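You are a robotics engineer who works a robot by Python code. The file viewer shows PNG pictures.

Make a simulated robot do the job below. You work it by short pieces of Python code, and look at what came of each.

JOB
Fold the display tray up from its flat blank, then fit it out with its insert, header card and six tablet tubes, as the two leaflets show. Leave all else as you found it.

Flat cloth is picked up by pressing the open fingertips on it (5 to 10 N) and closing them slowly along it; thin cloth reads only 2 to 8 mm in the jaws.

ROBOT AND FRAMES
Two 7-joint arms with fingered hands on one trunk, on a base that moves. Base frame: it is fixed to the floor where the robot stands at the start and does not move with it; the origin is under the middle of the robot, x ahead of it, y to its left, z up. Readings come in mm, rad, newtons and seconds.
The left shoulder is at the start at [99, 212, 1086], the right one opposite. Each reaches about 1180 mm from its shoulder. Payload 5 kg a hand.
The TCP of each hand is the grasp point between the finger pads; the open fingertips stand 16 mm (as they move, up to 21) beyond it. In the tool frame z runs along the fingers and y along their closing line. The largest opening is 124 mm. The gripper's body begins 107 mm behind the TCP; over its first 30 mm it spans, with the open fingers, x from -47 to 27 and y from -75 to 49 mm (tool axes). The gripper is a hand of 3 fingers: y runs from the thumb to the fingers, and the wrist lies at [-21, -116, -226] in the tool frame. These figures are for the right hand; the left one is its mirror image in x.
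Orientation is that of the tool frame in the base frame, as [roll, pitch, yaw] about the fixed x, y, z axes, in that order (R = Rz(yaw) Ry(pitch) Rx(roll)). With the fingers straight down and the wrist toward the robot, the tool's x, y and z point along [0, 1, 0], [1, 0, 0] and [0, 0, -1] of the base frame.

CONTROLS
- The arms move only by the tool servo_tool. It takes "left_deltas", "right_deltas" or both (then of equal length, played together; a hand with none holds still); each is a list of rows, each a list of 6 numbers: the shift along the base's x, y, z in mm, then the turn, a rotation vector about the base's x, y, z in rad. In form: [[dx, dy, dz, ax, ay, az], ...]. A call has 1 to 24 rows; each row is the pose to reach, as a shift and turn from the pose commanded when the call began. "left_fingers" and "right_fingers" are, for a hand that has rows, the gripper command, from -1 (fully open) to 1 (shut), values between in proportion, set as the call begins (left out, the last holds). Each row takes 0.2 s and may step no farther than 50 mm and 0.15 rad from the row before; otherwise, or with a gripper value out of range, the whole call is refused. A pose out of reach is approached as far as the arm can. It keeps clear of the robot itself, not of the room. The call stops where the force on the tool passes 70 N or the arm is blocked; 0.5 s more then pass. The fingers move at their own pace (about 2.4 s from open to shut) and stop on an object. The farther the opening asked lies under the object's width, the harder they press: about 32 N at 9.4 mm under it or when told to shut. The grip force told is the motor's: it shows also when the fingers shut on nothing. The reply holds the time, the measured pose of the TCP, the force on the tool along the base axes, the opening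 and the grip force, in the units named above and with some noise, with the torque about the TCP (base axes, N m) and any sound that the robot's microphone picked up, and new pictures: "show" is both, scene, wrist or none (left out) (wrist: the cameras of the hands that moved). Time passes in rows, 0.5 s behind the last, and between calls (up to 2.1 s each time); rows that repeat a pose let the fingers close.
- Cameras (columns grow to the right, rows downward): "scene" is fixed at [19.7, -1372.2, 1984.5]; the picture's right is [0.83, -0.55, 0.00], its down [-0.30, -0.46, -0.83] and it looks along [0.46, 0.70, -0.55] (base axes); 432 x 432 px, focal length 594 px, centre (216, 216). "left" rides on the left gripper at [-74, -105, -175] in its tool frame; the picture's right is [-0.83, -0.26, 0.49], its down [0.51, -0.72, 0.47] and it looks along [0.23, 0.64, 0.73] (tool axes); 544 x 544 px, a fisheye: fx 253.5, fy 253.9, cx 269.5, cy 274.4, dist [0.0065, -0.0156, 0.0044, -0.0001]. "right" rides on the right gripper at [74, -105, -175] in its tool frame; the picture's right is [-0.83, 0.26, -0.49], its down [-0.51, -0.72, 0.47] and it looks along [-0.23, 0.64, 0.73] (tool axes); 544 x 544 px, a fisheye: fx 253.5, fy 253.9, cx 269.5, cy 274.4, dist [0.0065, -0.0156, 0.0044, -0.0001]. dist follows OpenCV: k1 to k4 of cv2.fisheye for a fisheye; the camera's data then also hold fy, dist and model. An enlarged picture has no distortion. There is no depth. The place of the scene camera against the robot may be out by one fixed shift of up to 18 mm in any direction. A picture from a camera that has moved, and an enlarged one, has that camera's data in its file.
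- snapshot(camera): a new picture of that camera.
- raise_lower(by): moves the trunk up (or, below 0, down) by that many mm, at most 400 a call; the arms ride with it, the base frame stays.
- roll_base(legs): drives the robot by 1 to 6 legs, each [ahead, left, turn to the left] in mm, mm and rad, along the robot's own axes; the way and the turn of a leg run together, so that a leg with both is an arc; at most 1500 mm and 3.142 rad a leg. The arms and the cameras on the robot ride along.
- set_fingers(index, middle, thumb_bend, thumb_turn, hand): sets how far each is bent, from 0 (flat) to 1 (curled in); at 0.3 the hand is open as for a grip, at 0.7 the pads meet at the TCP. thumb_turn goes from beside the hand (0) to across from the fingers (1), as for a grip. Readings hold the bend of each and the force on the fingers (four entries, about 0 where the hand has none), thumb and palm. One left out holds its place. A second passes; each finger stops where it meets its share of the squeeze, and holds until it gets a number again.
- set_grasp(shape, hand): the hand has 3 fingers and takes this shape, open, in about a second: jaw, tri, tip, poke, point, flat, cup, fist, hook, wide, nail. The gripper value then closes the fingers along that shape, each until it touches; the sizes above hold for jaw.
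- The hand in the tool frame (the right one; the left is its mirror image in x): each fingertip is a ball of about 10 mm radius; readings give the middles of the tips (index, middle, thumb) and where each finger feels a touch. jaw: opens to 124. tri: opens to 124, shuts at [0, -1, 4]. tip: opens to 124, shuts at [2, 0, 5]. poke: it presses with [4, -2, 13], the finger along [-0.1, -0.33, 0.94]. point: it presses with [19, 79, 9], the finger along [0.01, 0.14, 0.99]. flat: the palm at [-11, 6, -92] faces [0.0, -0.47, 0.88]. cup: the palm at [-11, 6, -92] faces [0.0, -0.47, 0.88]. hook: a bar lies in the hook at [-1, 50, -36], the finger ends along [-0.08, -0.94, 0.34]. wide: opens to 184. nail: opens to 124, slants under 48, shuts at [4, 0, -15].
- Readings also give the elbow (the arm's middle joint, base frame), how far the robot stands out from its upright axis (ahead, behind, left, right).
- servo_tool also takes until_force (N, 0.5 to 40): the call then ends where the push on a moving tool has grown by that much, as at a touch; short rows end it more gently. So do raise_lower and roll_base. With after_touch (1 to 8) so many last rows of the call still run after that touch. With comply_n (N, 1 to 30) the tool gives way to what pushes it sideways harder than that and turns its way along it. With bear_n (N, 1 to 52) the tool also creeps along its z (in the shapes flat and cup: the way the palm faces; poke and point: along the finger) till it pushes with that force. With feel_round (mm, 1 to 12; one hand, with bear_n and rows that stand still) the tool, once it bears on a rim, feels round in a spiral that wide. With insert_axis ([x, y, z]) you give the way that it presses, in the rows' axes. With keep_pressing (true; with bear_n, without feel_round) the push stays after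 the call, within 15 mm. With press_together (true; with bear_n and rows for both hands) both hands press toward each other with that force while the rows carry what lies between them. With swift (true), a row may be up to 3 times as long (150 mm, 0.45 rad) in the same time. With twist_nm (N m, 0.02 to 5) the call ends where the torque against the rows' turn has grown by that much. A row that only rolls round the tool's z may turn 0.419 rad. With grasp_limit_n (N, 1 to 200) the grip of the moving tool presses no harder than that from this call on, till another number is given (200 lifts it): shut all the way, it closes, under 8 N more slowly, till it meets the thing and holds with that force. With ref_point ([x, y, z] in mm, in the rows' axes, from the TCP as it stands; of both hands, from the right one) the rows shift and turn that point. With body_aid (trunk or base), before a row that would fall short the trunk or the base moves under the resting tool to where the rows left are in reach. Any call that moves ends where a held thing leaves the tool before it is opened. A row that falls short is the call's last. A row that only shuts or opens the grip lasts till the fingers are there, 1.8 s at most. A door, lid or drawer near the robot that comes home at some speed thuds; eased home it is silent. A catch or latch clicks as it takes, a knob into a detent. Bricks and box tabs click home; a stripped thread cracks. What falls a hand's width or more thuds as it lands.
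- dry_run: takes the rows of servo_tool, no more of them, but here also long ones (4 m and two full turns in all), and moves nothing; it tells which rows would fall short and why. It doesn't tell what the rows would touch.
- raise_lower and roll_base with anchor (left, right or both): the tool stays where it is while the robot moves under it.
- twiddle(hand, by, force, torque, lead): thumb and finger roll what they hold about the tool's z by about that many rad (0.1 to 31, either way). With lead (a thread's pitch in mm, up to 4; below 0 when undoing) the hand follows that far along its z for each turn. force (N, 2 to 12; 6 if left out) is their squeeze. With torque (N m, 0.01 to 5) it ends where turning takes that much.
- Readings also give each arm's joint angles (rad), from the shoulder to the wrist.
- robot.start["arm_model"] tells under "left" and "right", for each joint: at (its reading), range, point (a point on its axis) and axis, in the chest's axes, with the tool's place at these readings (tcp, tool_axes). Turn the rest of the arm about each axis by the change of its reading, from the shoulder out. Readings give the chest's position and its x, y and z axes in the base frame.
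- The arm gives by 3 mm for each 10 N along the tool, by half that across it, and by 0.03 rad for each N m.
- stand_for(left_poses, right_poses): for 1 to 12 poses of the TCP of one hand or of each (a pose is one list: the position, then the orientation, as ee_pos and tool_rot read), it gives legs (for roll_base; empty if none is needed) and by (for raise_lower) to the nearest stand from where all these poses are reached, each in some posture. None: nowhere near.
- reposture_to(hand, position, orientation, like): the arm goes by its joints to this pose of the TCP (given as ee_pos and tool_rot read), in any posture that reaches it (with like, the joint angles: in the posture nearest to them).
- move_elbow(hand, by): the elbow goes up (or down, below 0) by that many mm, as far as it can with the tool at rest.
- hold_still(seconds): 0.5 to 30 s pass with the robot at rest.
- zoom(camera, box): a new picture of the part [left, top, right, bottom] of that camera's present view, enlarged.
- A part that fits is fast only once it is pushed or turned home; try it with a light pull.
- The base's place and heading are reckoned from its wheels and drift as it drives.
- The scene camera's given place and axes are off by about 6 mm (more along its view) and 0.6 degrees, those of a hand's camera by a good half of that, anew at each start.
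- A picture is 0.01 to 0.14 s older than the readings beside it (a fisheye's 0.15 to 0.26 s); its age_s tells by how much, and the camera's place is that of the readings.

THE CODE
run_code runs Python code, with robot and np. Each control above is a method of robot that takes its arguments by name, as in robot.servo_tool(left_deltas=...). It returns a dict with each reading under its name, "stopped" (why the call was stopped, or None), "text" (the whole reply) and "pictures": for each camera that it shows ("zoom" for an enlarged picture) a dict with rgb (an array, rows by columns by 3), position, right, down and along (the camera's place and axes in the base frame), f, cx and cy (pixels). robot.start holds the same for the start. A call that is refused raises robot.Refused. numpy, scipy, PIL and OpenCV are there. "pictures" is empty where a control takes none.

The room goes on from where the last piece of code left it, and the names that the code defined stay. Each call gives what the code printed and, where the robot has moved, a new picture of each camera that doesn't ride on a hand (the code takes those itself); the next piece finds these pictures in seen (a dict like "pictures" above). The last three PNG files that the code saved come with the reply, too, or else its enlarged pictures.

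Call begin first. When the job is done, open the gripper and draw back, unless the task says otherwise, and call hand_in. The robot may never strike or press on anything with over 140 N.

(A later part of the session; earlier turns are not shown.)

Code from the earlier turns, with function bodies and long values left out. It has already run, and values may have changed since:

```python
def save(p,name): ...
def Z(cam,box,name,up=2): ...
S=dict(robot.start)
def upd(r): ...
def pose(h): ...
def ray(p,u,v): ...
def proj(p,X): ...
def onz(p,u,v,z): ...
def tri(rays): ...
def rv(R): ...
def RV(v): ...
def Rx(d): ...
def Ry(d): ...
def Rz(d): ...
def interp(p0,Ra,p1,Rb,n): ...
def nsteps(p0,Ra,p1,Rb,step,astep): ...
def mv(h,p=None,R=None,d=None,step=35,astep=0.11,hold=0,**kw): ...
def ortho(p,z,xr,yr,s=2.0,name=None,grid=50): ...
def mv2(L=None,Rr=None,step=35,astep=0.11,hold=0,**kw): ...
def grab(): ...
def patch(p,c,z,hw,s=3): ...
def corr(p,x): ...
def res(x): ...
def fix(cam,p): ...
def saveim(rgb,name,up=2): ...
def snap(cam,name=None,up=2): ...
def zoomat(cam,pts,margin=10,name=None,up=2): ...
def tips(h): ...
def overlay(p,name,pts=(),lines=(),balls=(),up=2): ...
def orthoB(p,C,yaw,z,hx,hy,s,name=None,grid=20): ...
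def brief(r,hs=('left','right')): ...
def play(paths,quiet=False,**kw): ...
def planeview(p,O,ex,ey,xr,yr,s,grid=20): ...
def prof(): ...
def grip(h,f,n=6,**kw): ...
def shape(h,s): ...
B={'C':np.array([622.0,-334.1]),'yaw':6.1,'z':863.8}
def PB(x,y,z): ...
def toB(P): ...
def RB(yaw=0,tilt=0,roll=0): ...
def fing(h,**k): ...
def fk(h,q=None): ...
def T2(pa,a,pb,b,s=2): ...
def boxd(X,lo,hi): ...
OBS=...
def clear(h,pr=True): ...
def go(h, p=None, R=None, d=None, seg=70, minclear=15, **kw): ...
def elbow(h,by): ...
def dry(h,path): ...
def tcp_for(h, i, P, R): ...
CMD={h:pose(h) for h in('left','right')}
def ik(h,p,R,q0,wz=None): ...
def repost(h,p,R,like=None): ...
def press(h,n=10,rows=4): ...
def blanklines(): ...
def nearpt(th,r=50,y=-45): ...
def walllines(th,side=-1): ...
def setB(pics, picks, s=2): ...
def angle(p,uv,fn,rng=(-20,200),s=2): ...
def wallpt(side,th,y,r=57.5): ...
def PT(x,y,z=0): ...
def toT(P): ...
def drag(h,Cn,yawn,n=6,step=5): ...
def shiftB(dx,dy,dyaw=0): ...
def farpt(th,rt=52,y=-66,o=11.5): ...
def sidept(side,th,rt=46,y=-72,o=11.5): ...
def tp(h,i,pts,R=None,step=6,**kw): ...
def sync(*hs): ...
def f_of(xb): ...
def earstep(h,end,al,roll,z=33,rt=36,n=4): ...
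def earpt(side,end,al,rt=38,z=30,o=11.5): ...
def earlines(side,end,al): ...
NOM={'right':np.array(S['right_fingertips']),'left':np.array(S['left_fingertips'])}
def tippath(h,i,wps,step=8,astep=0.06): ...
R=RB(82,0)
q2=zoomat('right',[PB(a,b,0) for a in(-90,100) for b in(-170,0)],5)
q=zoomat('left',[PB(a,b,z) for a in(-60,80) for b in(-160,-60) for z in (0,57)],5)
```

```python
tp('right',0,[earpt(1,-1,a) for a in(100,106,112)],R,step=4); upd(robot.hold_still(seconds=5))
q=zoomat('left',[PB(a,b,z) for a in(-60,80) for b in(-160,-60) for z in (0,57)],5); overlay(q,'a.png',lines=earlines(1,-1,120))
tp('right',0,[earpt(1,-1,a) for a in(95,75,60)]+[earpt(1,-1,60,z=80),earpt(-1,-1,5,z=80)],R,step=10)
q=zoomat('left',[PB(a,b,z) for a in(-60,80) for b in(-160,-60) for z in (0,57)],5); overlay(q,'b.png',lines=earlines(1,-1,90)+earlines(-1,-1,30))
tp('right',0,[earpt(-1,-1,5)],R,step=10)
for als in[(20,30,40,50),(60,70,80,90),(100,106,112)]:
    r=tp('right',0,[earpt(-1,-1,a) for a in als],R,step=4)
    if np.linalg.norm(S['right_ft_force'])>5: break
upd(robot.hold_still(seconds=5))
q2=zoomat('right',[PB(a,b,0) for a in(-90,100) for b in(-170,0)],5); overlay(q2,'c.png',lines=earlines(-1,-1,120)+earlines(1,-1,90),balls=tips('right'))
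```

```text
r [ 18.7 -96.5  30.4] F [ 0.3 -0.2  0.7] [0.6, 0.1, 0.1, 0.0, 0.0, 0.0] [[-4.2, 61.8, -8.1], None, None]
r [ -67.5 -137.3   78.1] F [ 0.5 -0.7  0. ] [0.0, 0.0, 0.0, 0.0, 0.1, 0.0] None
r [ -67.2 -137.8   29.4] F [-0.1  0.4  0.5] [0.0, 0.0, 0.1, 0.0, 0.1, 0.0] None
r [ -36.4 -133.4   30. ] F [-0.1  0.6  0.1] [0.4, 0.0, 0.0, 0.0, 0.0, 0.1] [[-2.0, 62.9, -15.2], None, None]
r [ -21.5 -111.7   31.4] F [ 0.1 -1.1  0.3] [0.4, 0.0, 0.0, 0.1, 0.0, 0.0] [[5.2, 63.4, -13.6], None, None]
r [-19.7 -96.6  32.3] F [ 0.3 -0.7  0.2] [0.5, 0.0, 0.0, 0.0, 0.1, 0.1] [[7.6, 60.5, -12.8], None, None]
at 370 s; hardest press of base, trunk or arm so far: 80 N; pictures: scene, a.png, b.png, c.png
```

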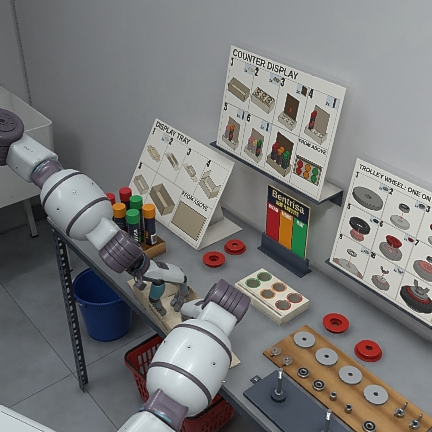

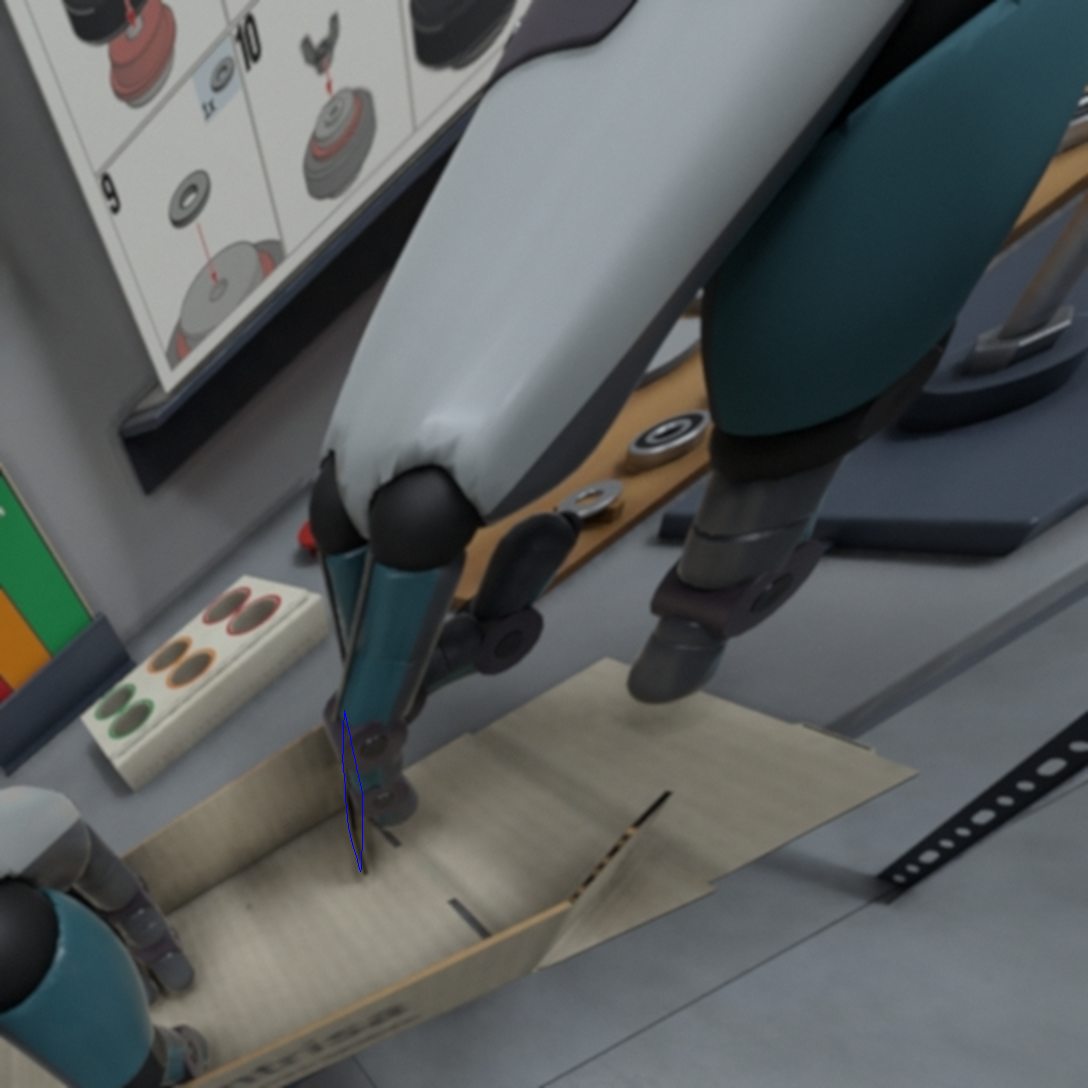

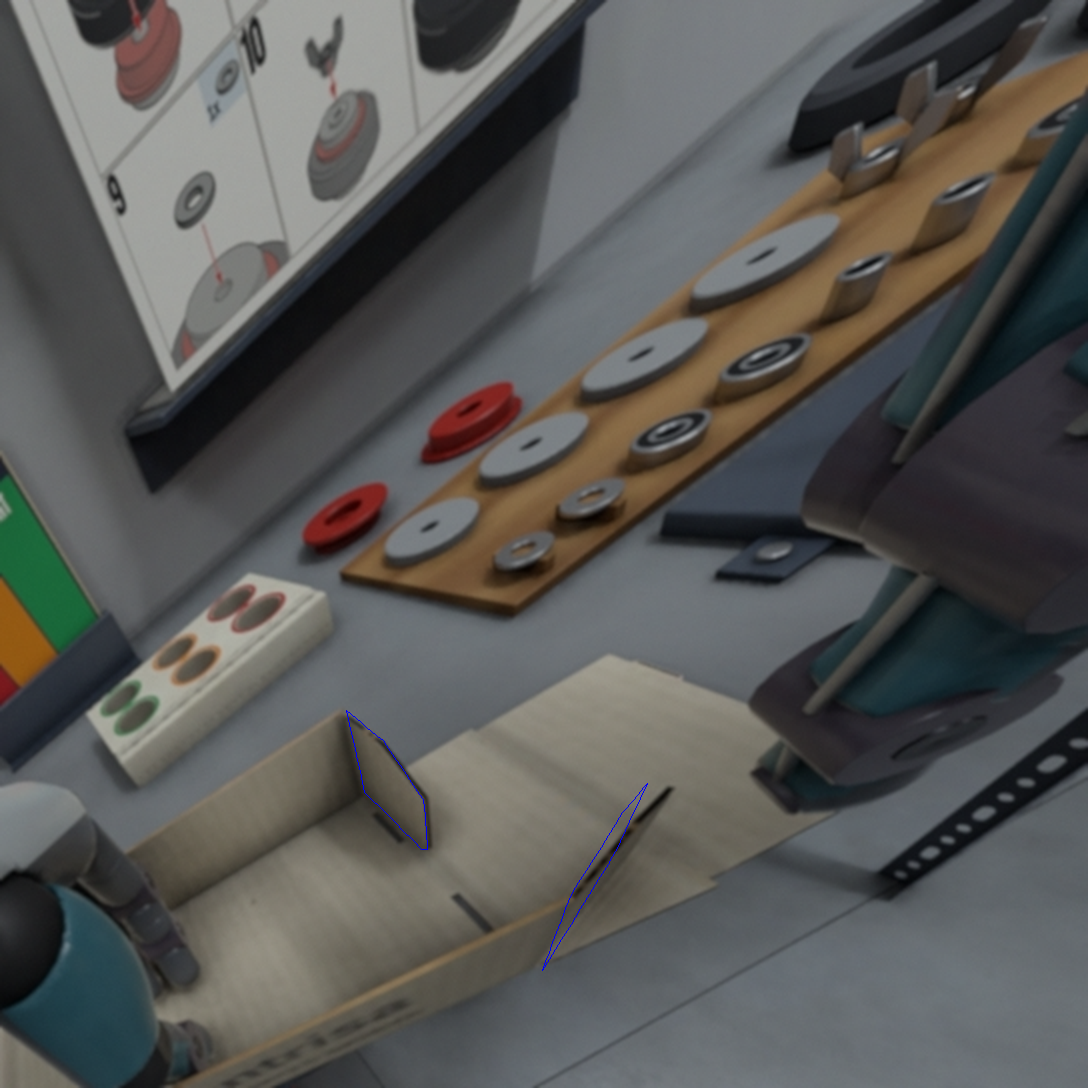

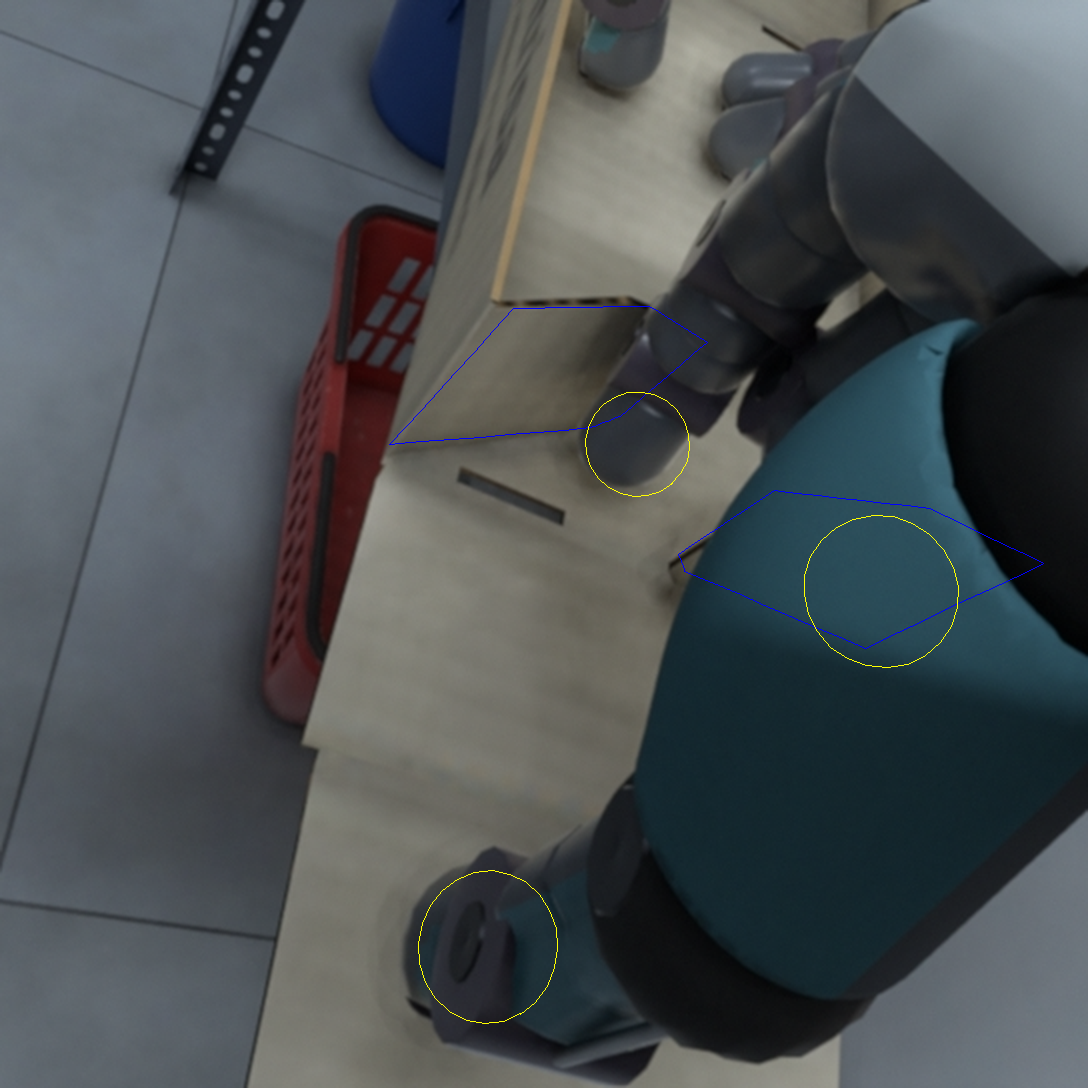

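```python
tp('right',0,[earpt(-1,-1,a) for a in(95,75,60)]+[earpt(-1,-1,60,z=75),PB(0,-170,110)],R,step=10)
shape('right','jaw'); grip('right',0.6,n=8,quiet=True)
q2=zoomat('right',[PB(a,b,0) for a in(-90,100) for b in(-170,0)],5); overlay(q2,'a.png',lines=earlines(-1,-1,90)+earlines(1,-1,90))
def unpress(h,up=25):
    CMD[h]=pose(h); r=mv(h,d=[0,0,up],step=6,quiet=True); sync(h)
unpress('left',30)
r=go('left',PB(-4,45,110),step=12)
r=go('left',PB(-10,170,150),RB(-45,0))
shape('left','tip'); grip('left',-0.1,n=6,quiet=True)
r=go('right',PB(-4,-35,110),RB(0,0)); sync('left','right')
q2=zoomat('right',[PB(a,b,z) for a in(-70,70) for b in(-20,160) for z in(0,57)],5); overlay(q2,'b.png',lines=walllines(90,1)+walllines(90,-1))
q=zoomat('left',[PB(a,b,z) for a in(-70,70) for b in(-110,160) for z in(0,57)],5); overlay(q,'c.png',lines=walllines(90,1)+walllines(90,-1))
```

```text
r [   0.9 -169.   111.8] F [ 1.  -0.6 -0.4] [0.0, 0.1, 0.0, 0.1, 0.0, 0.1] None
L p [ 573.7 -293.6  886.3] F [-0.1 -0.2  0.7] w 24.4 ff [0.1, 0.1, 0.1, 0.0, 0.0, 0.0] err [  2.1   0.6 -21.5] 0.2
STOPPED stopped in row 4 (left hand): the held thing left the tool; the commanded pose is now the measured one
  > stopped in row 4 (left hand): the held thing left the tool; the commanded pose is now the measured one
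L p [ 574.4 -285.   972.4] F [ 0.  -0.3 -0.4] w 24.4 ff [0.1, 0.0, 0.0, 0.1, 0.0, 0.1] err [-0.9  0.3 -1.4] 0.0
left clear tubes 191 elbow [292.9, 114.5, 1362.0] q [ 1.96  0.55 -1.99  1.81  0.87 -1.07  1.55]
L p [ 569.4 -159.1 1011.6] F [ 0.8  0.8 -0.1] w 24.4 ff [0.1, 0.1, 0.1, 0.1, 0.0, 0.1] err [-1.9  1.1 -2.2] 0.4
left clear tubes 107 elbow [205.5, 227.2, 1394.5] q [ 2.08  0.84 -2.1   1.75  1.6  -0.55  0.1 ]
R p [ 573.  -364.8  973.5] F [-0.4 -0.3  0.2] w 25.0 ff [0.0, 0.0, 0.0, 0.1, 0.0, 0.0] err [-1.   0.5 -0.3] 0.5
right clear table 208 elbow [194.2, -693.2, 1021.4] q [ 1.04  0.39 -0.76  1.82  0.36 -1.62  0.81]
at 396 s; hardest press of base, trunk or arm so far: 80 N; pictures: scene, a.png, b.png, c.png
```

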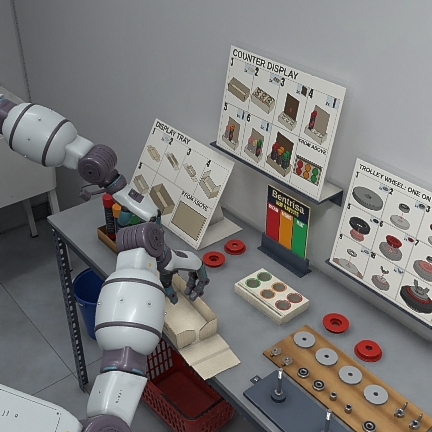

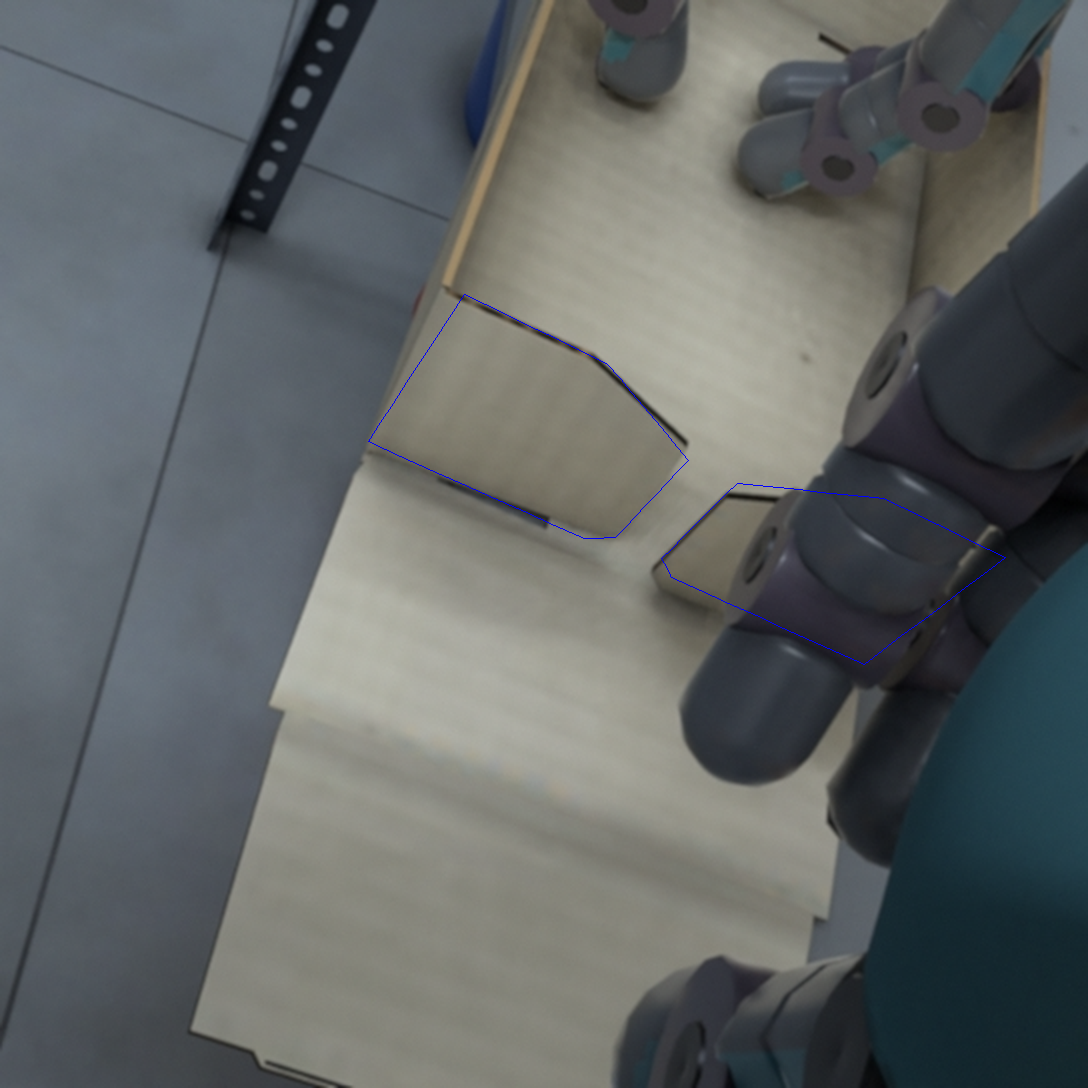

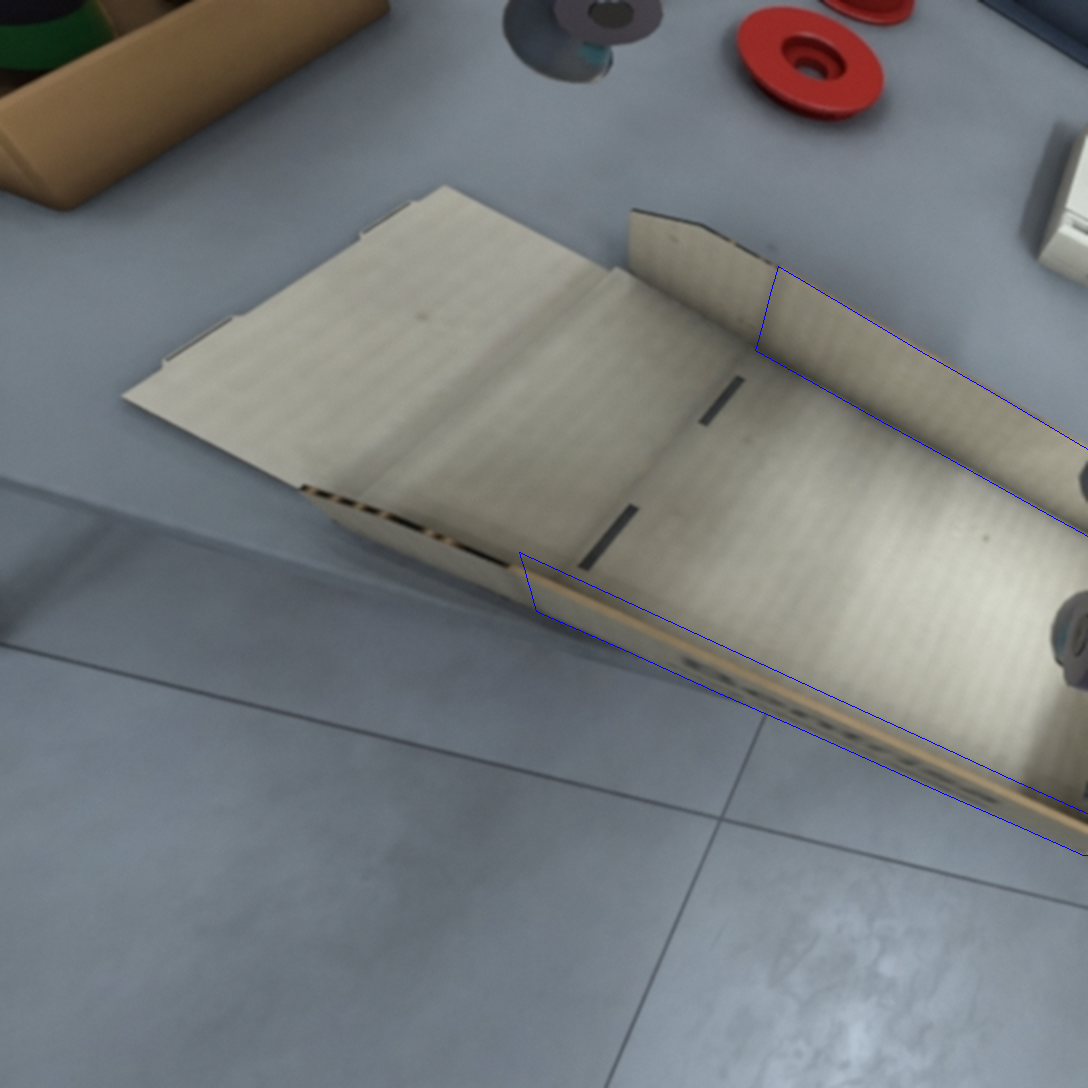

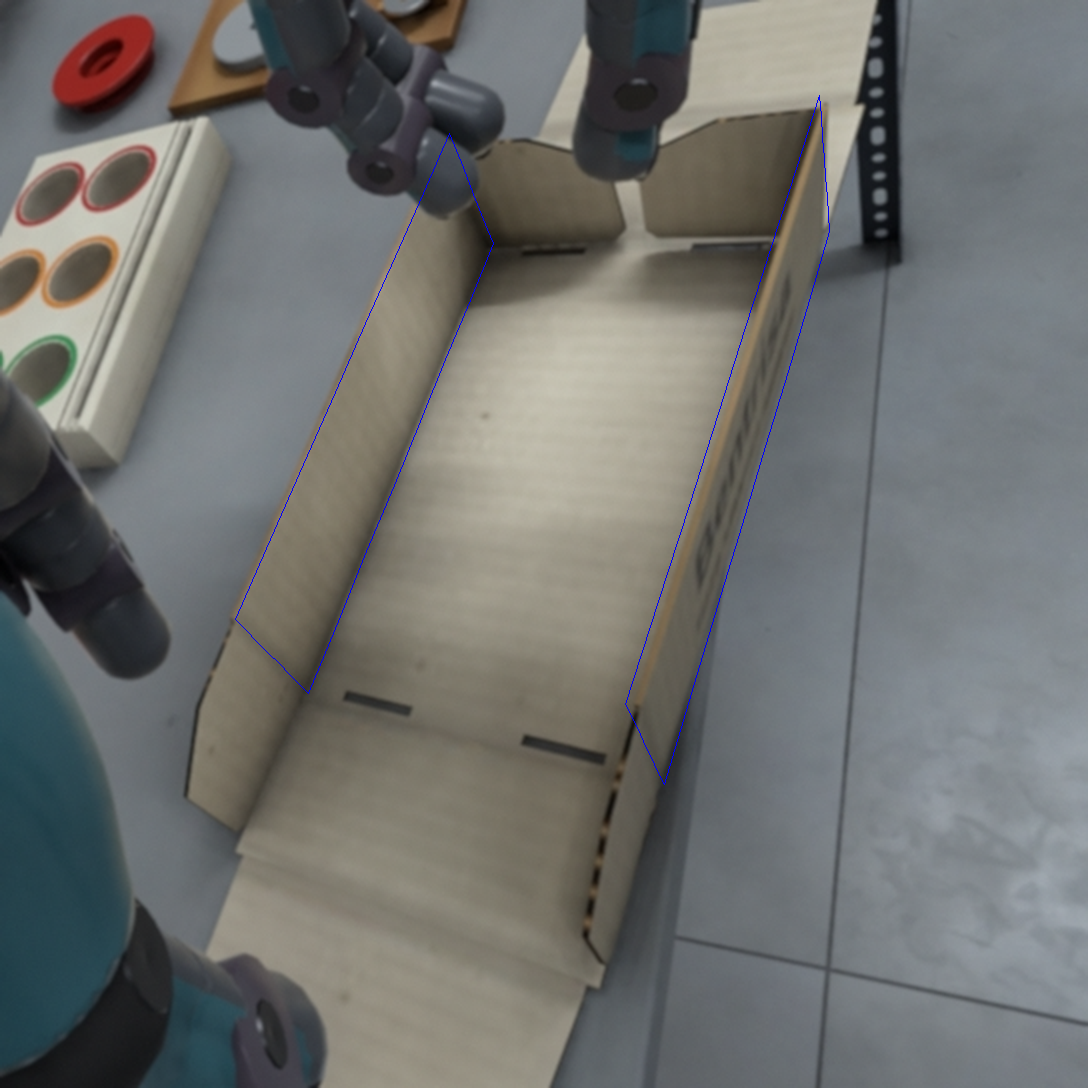

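```python
setB([q,q2],[(0,(378,703),(31.2,96.7,0)),(0,(564,750),(-31.2,96.7,0)),(0,(554,252),(31.2,-96.7,0)),(1,(722,401),(31.2,96.7,0)),(1,(608,537),(-31.2,96.7,0))])
r=mv('right',PB(-3,-30,60),RB(0,0),step=10,quiet=True)
r=mv('right',PB(-3,-30,17),step=4,quiet=True)
press('right',16)
NOM['left']=np.array(S['left_fingertips']); print(NOM['left'])
R=RB(-60,0)
r=go('left',tcp_for('left',0,earpt(1,1,-12,z=100),R),R)
r=go('left',tcp_for('left',0,earpt(1,1,-12,z=65),R),R)
q=zoomat('left',[PB(a,b,z) for a in(-70,70) for b in(-40,160) for z in(0,57)],5); overlay(q,'c.png',lines=walllines(90,1)+walllines(90,-1)+earlines(1,1,0))
```

```text
B {'C': array([ 580.07, -329.52]), 'yaw': np.float64(-0.8395280184655827), 'z': 863.8} res [-0.  1.  1.  1.  0. -2.  0. -1.  1. -0.]
R p [ 577.6 -360.8  878. ] F [-0.6 -1.6 18.8] w 25.4 ff [3.1, 0.0, 0.1, 0.0, 15.3, 0.1] err [ 1.  -1.3 -2.8] 0.2
  > left_mean force: [-0.27, -0.05, 0.09]
  > right_mean force: [-0.42, -0.74, 11.78]
  > right_still pressing with: 16
  > right_touch: [[12.5, 23.2, 15.6], -, [4.8, -26.7, 15.9]]
[[ -0.2  42.5   5.1]
 [ 13.   -3.7 -56.8]
 [  0.4 -45.2   3.5]]
L p [ 641.3 -158.3  970.5] F [-0.6  0.   0.1] w 68.1 ff [0.1, 0.0, 0.1, 0.0, 0.1, 0.0] err [1.2 0.9 1.6] 0.4
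  > right_still pressing with: 16
  > right_touch: [[12.6, 23.0, 15.4], -, [3.8, -26.9, 15.6]]
left clear tubes 56 elbow [250.6, 182.3, 1325.9] q [ 1.86  0.72 -1.88  1.39  2.01 -0.7  -0.63]
L p [ 640.1 -159.5  935.2] F [ 0.4 -0.2  0.4] w 68.1 ff [0.0, 0.0, 0.1, 0.0, 0.0, 0.0] err [-0.  -0.3  1.3] 0.4
  > right_still pressing with: 16
  > right_touch: [[13.6, 22.9, 15.8], -, [4.9, -27.5, 16.1]]
left clear tubes 25 elbow [253.5, 176.9, 1309.3] q [ 1.82  0.71 -1.9   1.36  2.02 -0.67 -0.66]
at 405 s; hardest press of base, trunk or arm so far: 80 N; pictures: scene, c.png
```

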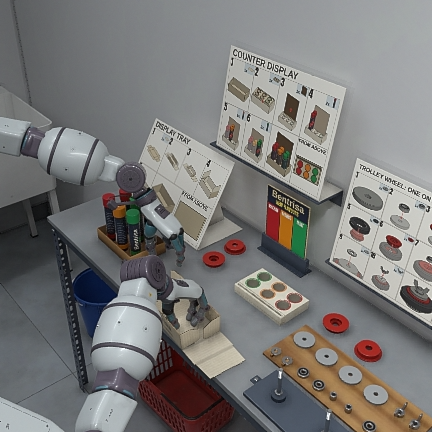

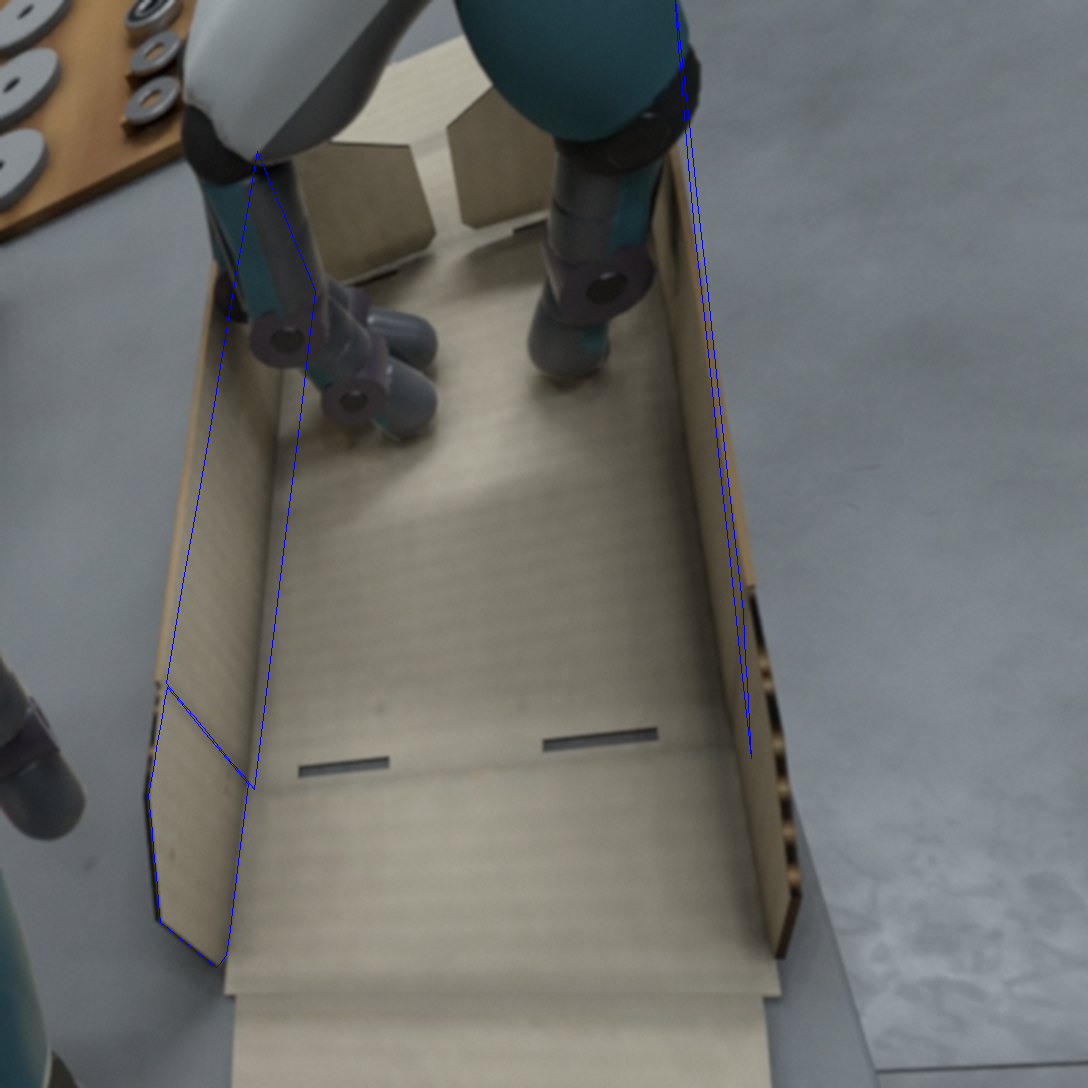

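```python
elbow('left',70)
R=RB(-38,0)
r=go('left',tcp_for('left',0,earpt(1,1,-12,z=65),R),R)
r=go('left',tcp_for('left',0,earpt(1,1,-12,z=30),R),R,seg=18)
for als in[(0,10,20),(30,40,50),(60,70,80,90),(100,106,112)]:
    r=play({'left':tippath('left',0,[(earpt(1,1,a),RB(-38-max(0,a-20)*0.4,0)) for a in als],step=4)},quiet=True)
    print(als[-1],toB(tips('left')).round()[[0,2]].ravel(),S['left_ft_force'],S['left_finger forces']); c=clear('left')
    if np.linalg.norm(S['left_ft_force'])>5 or c<10 or r['short']: break
upd(robot.hold_still(seconds=5))
q2=zoomat('right',[PB(a,b,z) for a in(-70,70) for b in(40,160) for z in(0,57)],5); overlay(q2,'b.png',lines=earlines(1,1,120))
```

```text
L p [ 640.5 -158.3  935.7] F [-0.1  0.4  0.9] w 68.1 ff [0.0, 0.0, 0.0, 0.0, 0.1, 0.0] err [0.4 0.9 1.8] 0.4
  > right_still pressing with: 16
  > right_touch: [[13.2, 22.9, 16.0], [-15.0, 68.2, -38.8], [4.7, -28.3, 16.2]]
left clear tubes 25 elbow [270.7, 149.2, 1375.0] q [ 2.01  0.63 -2.24  1.36  2.4  -0.52 -0.86]
L p [ 628.1 -170.5  936.7] F [ 0.9 -0.4 -0.5] w 68.1 ff [0.0, 0.1, 0.1, 0.1, 0.0, 0.1] err [ 0.4 -0.9  2.8] 0.4
  > right_still pressing with: 16
  > right_touch: [[14.2, 22.4, 16.5], -, [5.0, -28.3, 15.2]]
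left clear tubes 38 elbow [280.1, 108.6, 1453.5] q [ 2.21  0.51 -2.56  1.55  1.97 -0.17  0.06]
left clear tubes 25 elbow [281.7, 110.5, 1438.3] q [ 2.16  0.52 -2.54  1.53  1.9  -0.17  0.11]
Traceback (most recent call last):
  File "code57", line 5, in <module>
    r=go('left',tcp_for('left',0,earpt(1,1,-12,z=30),R),R,seg=18)
  File "code18", line 26, in go
    clear(h); raise RuntimeError('go aborted')
              ^^^^^^^^^^^^^^^^^^^^^^^^^^^^^^^^
RuntimeError: go aborted
at 409 s; hardest press of base, trunk or arm so far: 80 N; pictures: scene
```

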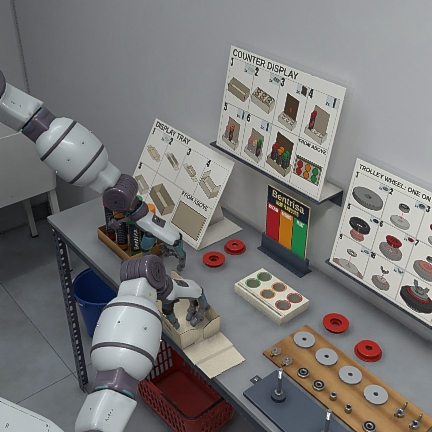

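```python
p=snap('right','a.png'); P,t,Rm,ax=fk('left'); print(P[5],P[6],t)
q=zoomat('right',[[600,0,862],[680,100,1040],[560,-100,1150],[600,120,862]],5,'b.png')
```

```text
[ 553.17  -79.21 1143.61] [ 578.84 -100.12 1099.64] [ 629.19 -168.97  917.99]
at 409 s; hardest press of base, trunk or arm so far: 80 N; pictures: a.png, b.png
```

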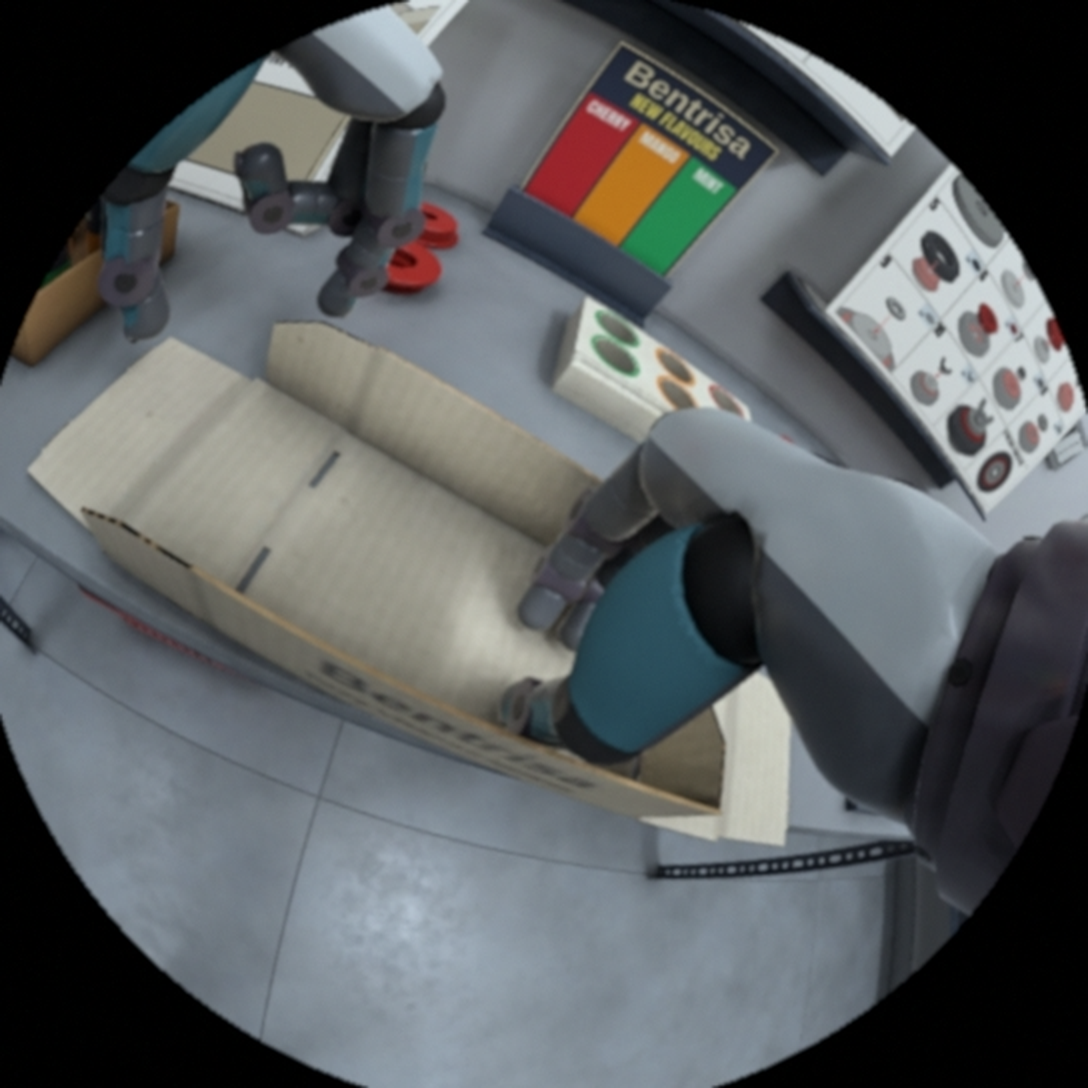

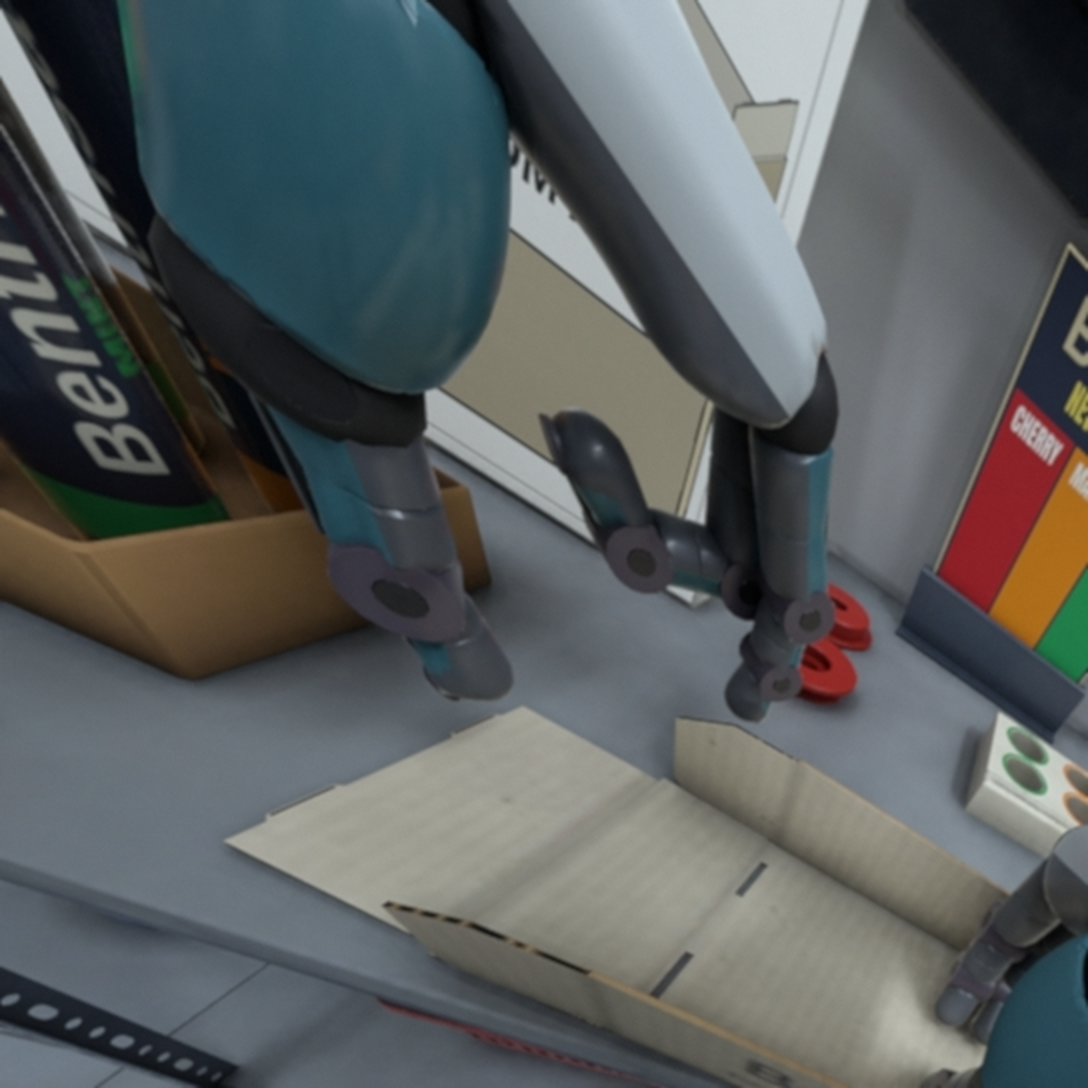

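```python
OBS.pop('tubes')
TUBES=[(607,115),(666,120),(672,57),(608,45),(628,-10),(682,-8)]
for i,(a,b) in enumerate(TUBES): OBS['tube%d'%i]=([a-24,b-26,860],[a+24,b+26,1040])
R=RB(-38,0)
r=go('left',tcp_for('left',0,earpt(1,1,-12,z=30),R),R,seg=18,minclear=10)
for als in[(0,10,20),(30,40,50),(60,70,80,90),(100,106,112)]:
    r=play({'left':tippath('left',0,[(earpt(1,1,a),RB(-38-max(0,a-20)*0.4,0)) for a in als],step=4)},quiet=True)
    print(als[-1],toB(tips('left')).round()[[0,2]].ravel(),S['left_ft_force'],S['left_finger forces']); c=clear('left')
    if np.linalg.norm(S['left_ft_force'])>5 or c<10 or r['short']: break
upd(robot.hold_still(seconds=5))
q2=zoomat('right',[PB(a,b,z) for a in(-70,70) for b in(40,160) for z in(0,57)],5); overlay(q2,'b.png',lines=earlines(1,1,120))
```

```text
L p [ 629.4 -170.7  901.4] F [-0.7  0.  -0.7] w 68.1 ff [0.0, 0.0, 0.0, 0.0, 0.0, 0.0] err [ 1.7 -1.1  2.5] 0.4
  > right_still pressing with: 16
  > right_touch: [[13.8, 22.1, 15.4], -, [5.2, -26.5, 16.3]]
left clear tube4 21 elbow [285.2, 110.6, 1419.6] q [ 2.13  0.52 -2.52  1.52  1.81 -0.17  0.17]
20 [ 59. 139.  30. -10. 195.  32.] [0.1, -1.0, 0.3] [0.5, 0.0, 0.1, 0.0, 0.0, 0.0]
left clear tube4 27 elbow [265.5, 153.1, 1395.3] q [ 2.07  0.63 -2.39  1.58  1.5  -0.26  0.38]
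50 [ 40. 133.  31. -16. 201.  33.] [1.0, 0.9, -0.2] [0.6, 0.0, 0.0, 0.0, 0.0, 0.0]
left clear tube4 22 elbow [246.1, 188.4, 1340.5] q [ 1.93  0.73 -2.14  1.56  1.77 -0.42 -0.2 ]
90 [ 22. 109.  32. -14. 191.  33.] [0.9, -0.3, -0.4] [0.6, 0.1, 0.0, 0.0, 0.0, 0.1]
left clear tube4 20 elbow [243.2, 189.1, 1299.3] q [ 1.8   0.74 -1.93  1.49  1.98 -0.61 -0.69]
112 [ 21.  95.  30.  -1. 181.  32.] [-0.6, 0.7, 0.3] [0.6, 0.0, 0.1, 0.0, 0.0, 0.1]
left clear tube4 25 elbow [253.5, 174.4, 1284.1] q [ 1.75  0.7  -1.86  1.41  2.07 -0.72 -0.9 ]
at 423 s; hardest press of base, trunk or arm so far: 80 N; pictures: scene, b.png
```

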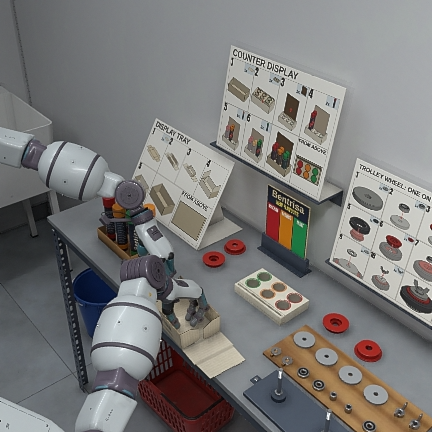

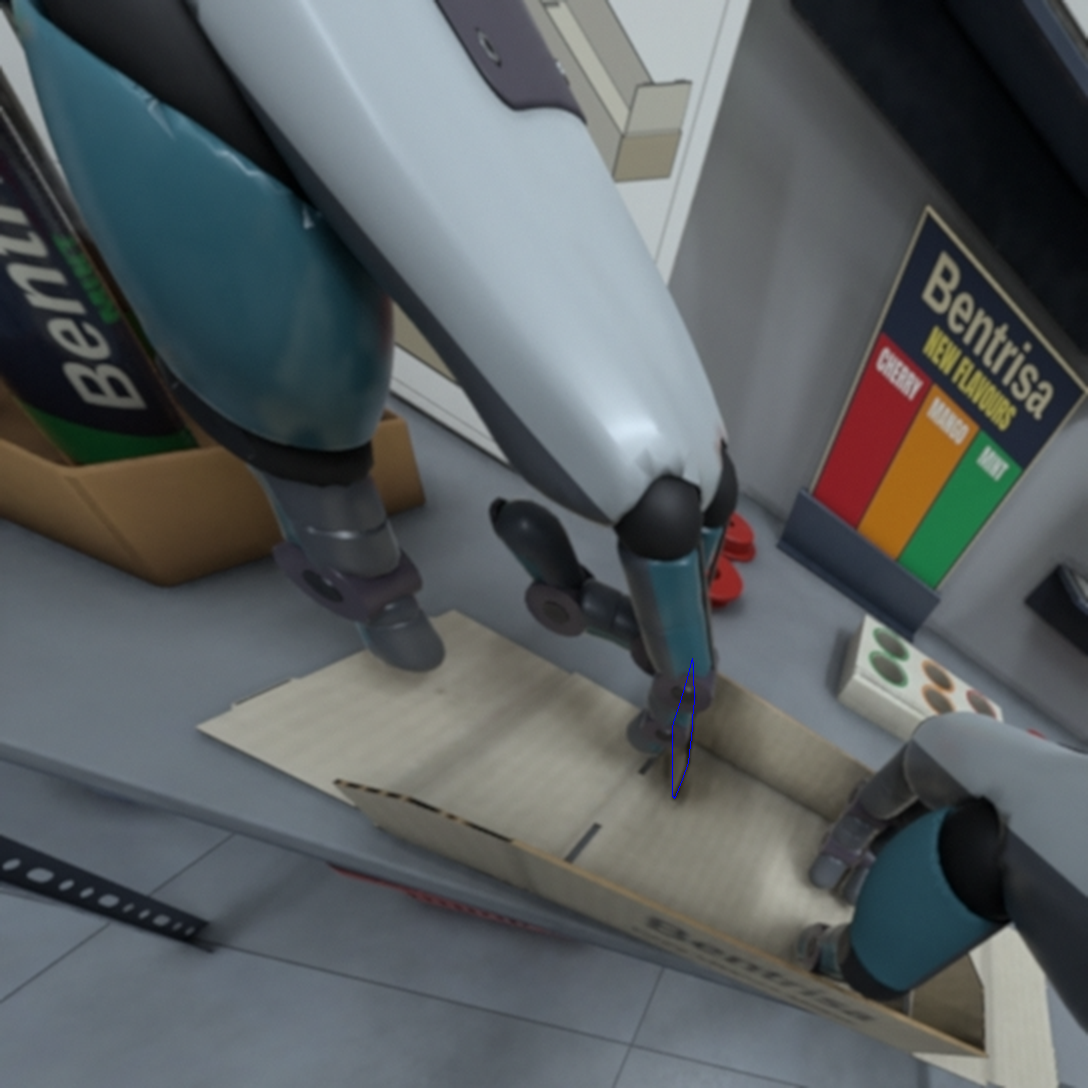

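```python
R=RB(-72,0)
tp('left',0,[earpt(1,1,a) for a in(98,80)]+[earpt(1,1,80,z=80),earpt(-1,1,-12,z=80)],R,step=10); clear('left')
tp('left',0,[earpt(-1,1,-12)],R,step=10); clear('left')
for als in[(0,10,20),(30,40,50),(60,70,80,90),(100,106,112)]:
    r=tp('left',0,[earpt(-1,1,a) for a in als],R,step=4); c=clear('left')
    if np.linalg.norm(S['left_ft_force'])>5 or c<10 or r['short']: break
upd(robot.hold_still(seconds=5))
tp('left',0,[earpt(-1,1,a) for a in(98,80,65)]+[earpt(-1,1,65,z=80),PB(-30,170,130)],R,step=10); clear('left')
q2=zoomat('right',[PB(a,b,z) for a in(-70,70) for b in(40,160) for z in(0,57)],5); overlay(q2,'b.png',lines=earlines(1,1,90)+earlines(-1,1,90))
q=zoomat('left',[PB(a,b,z) for a in(-70,70) for b in(-40,160) for z in(0,57)],5); overlay(q,'c.png',lines=earlines(1,1,90)+earlines(-1,1,90))
```

```text
l [-76.5 132.1  80.1] F [-0.4  0.2  0.9] [0.0, 0.1, 0.1, 0.0, 0.1, 0.1] None
left clear tube4 93 elbow [182.6, 256.8, 1331.0] q [ 1.88  0.92 -1.95  1.78  1.9  -0.65 -0.65]
l [-77.7 133.2  29.5] F [ 0.4 -0.1  0.3] [0.0, 0.0, 0.0, 0.0, 0.0, 0.0] None
left clear tube4 68 elbow [192.4, 241.0, 1308.9] q [ 1.82  0.9  -1.98  1.74  1.91 -0.59 -0.7 ]
l [-56.5 138.3  30.6] F [-0.6  0.3 -0.6] [0.7, 0.0, 0.1, 0.1, 0.1, 0.0] [[6.6, 57.4, -11.8], None, None]
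left clear tube4 48 elbow [199.4, 238.4, 1301.6] q [ 1.8   0.88 -1.94  1.67  1.95 -0.62 -0.76]
l [-36.5 131.7  31. ] F [ 0.   1.  -0.5] [0.6, 0.0, 0.0, 0.1, 0.0, 0.1] [[2.1, 60.6, -12.8], None, None]
left clear tube4 34 elbow [211.4, 224.0, 1301.1] q [ 1.79  0.84 -1.93  1.61  1.98 -0.64 -0.78]
l [-19.9 110.4  31.5] F [0.3 0.1 0.4] [0.6, 0.0, 0.0, 0.0, 0.1, 0.0] [[-5.8, 60.7, -13.3], None, None]
left clear tube4 33 elbow [227.9, 206.8, 1295.6] q [ 1.78  0.79 -1.91  1.57  1.98 -0.64 -0.77]
l [-19.4  96.6  31.7] F [0.3 0.3 0. ] [0.5, 0.1, 0.1, 0.0, 0.0, 0.0] [[-10.0, 58.0, -12.3], None, None]
left clear tube4 42 elbow [236.6, 196.9, 1300.9] q [ 1.79  0.76 -1.93  1.57  1.97 -0.62 -0.74]
l [-28.6 169.6 132.3] F [0.2 0.4 0.2] [0.1, 0.1, 0.0, 0.0, 0.0, 0.1] None
left clear tube4 98 elbow [183.2, 255.5, 1340.5] q [ 1.92  0.92 -1.88  1.66  2.03 -0.79 -0.79]
at 445 s; hardest press of base, trunk or arm so far: 80 N; pictures: scene, b.png, c.png
```

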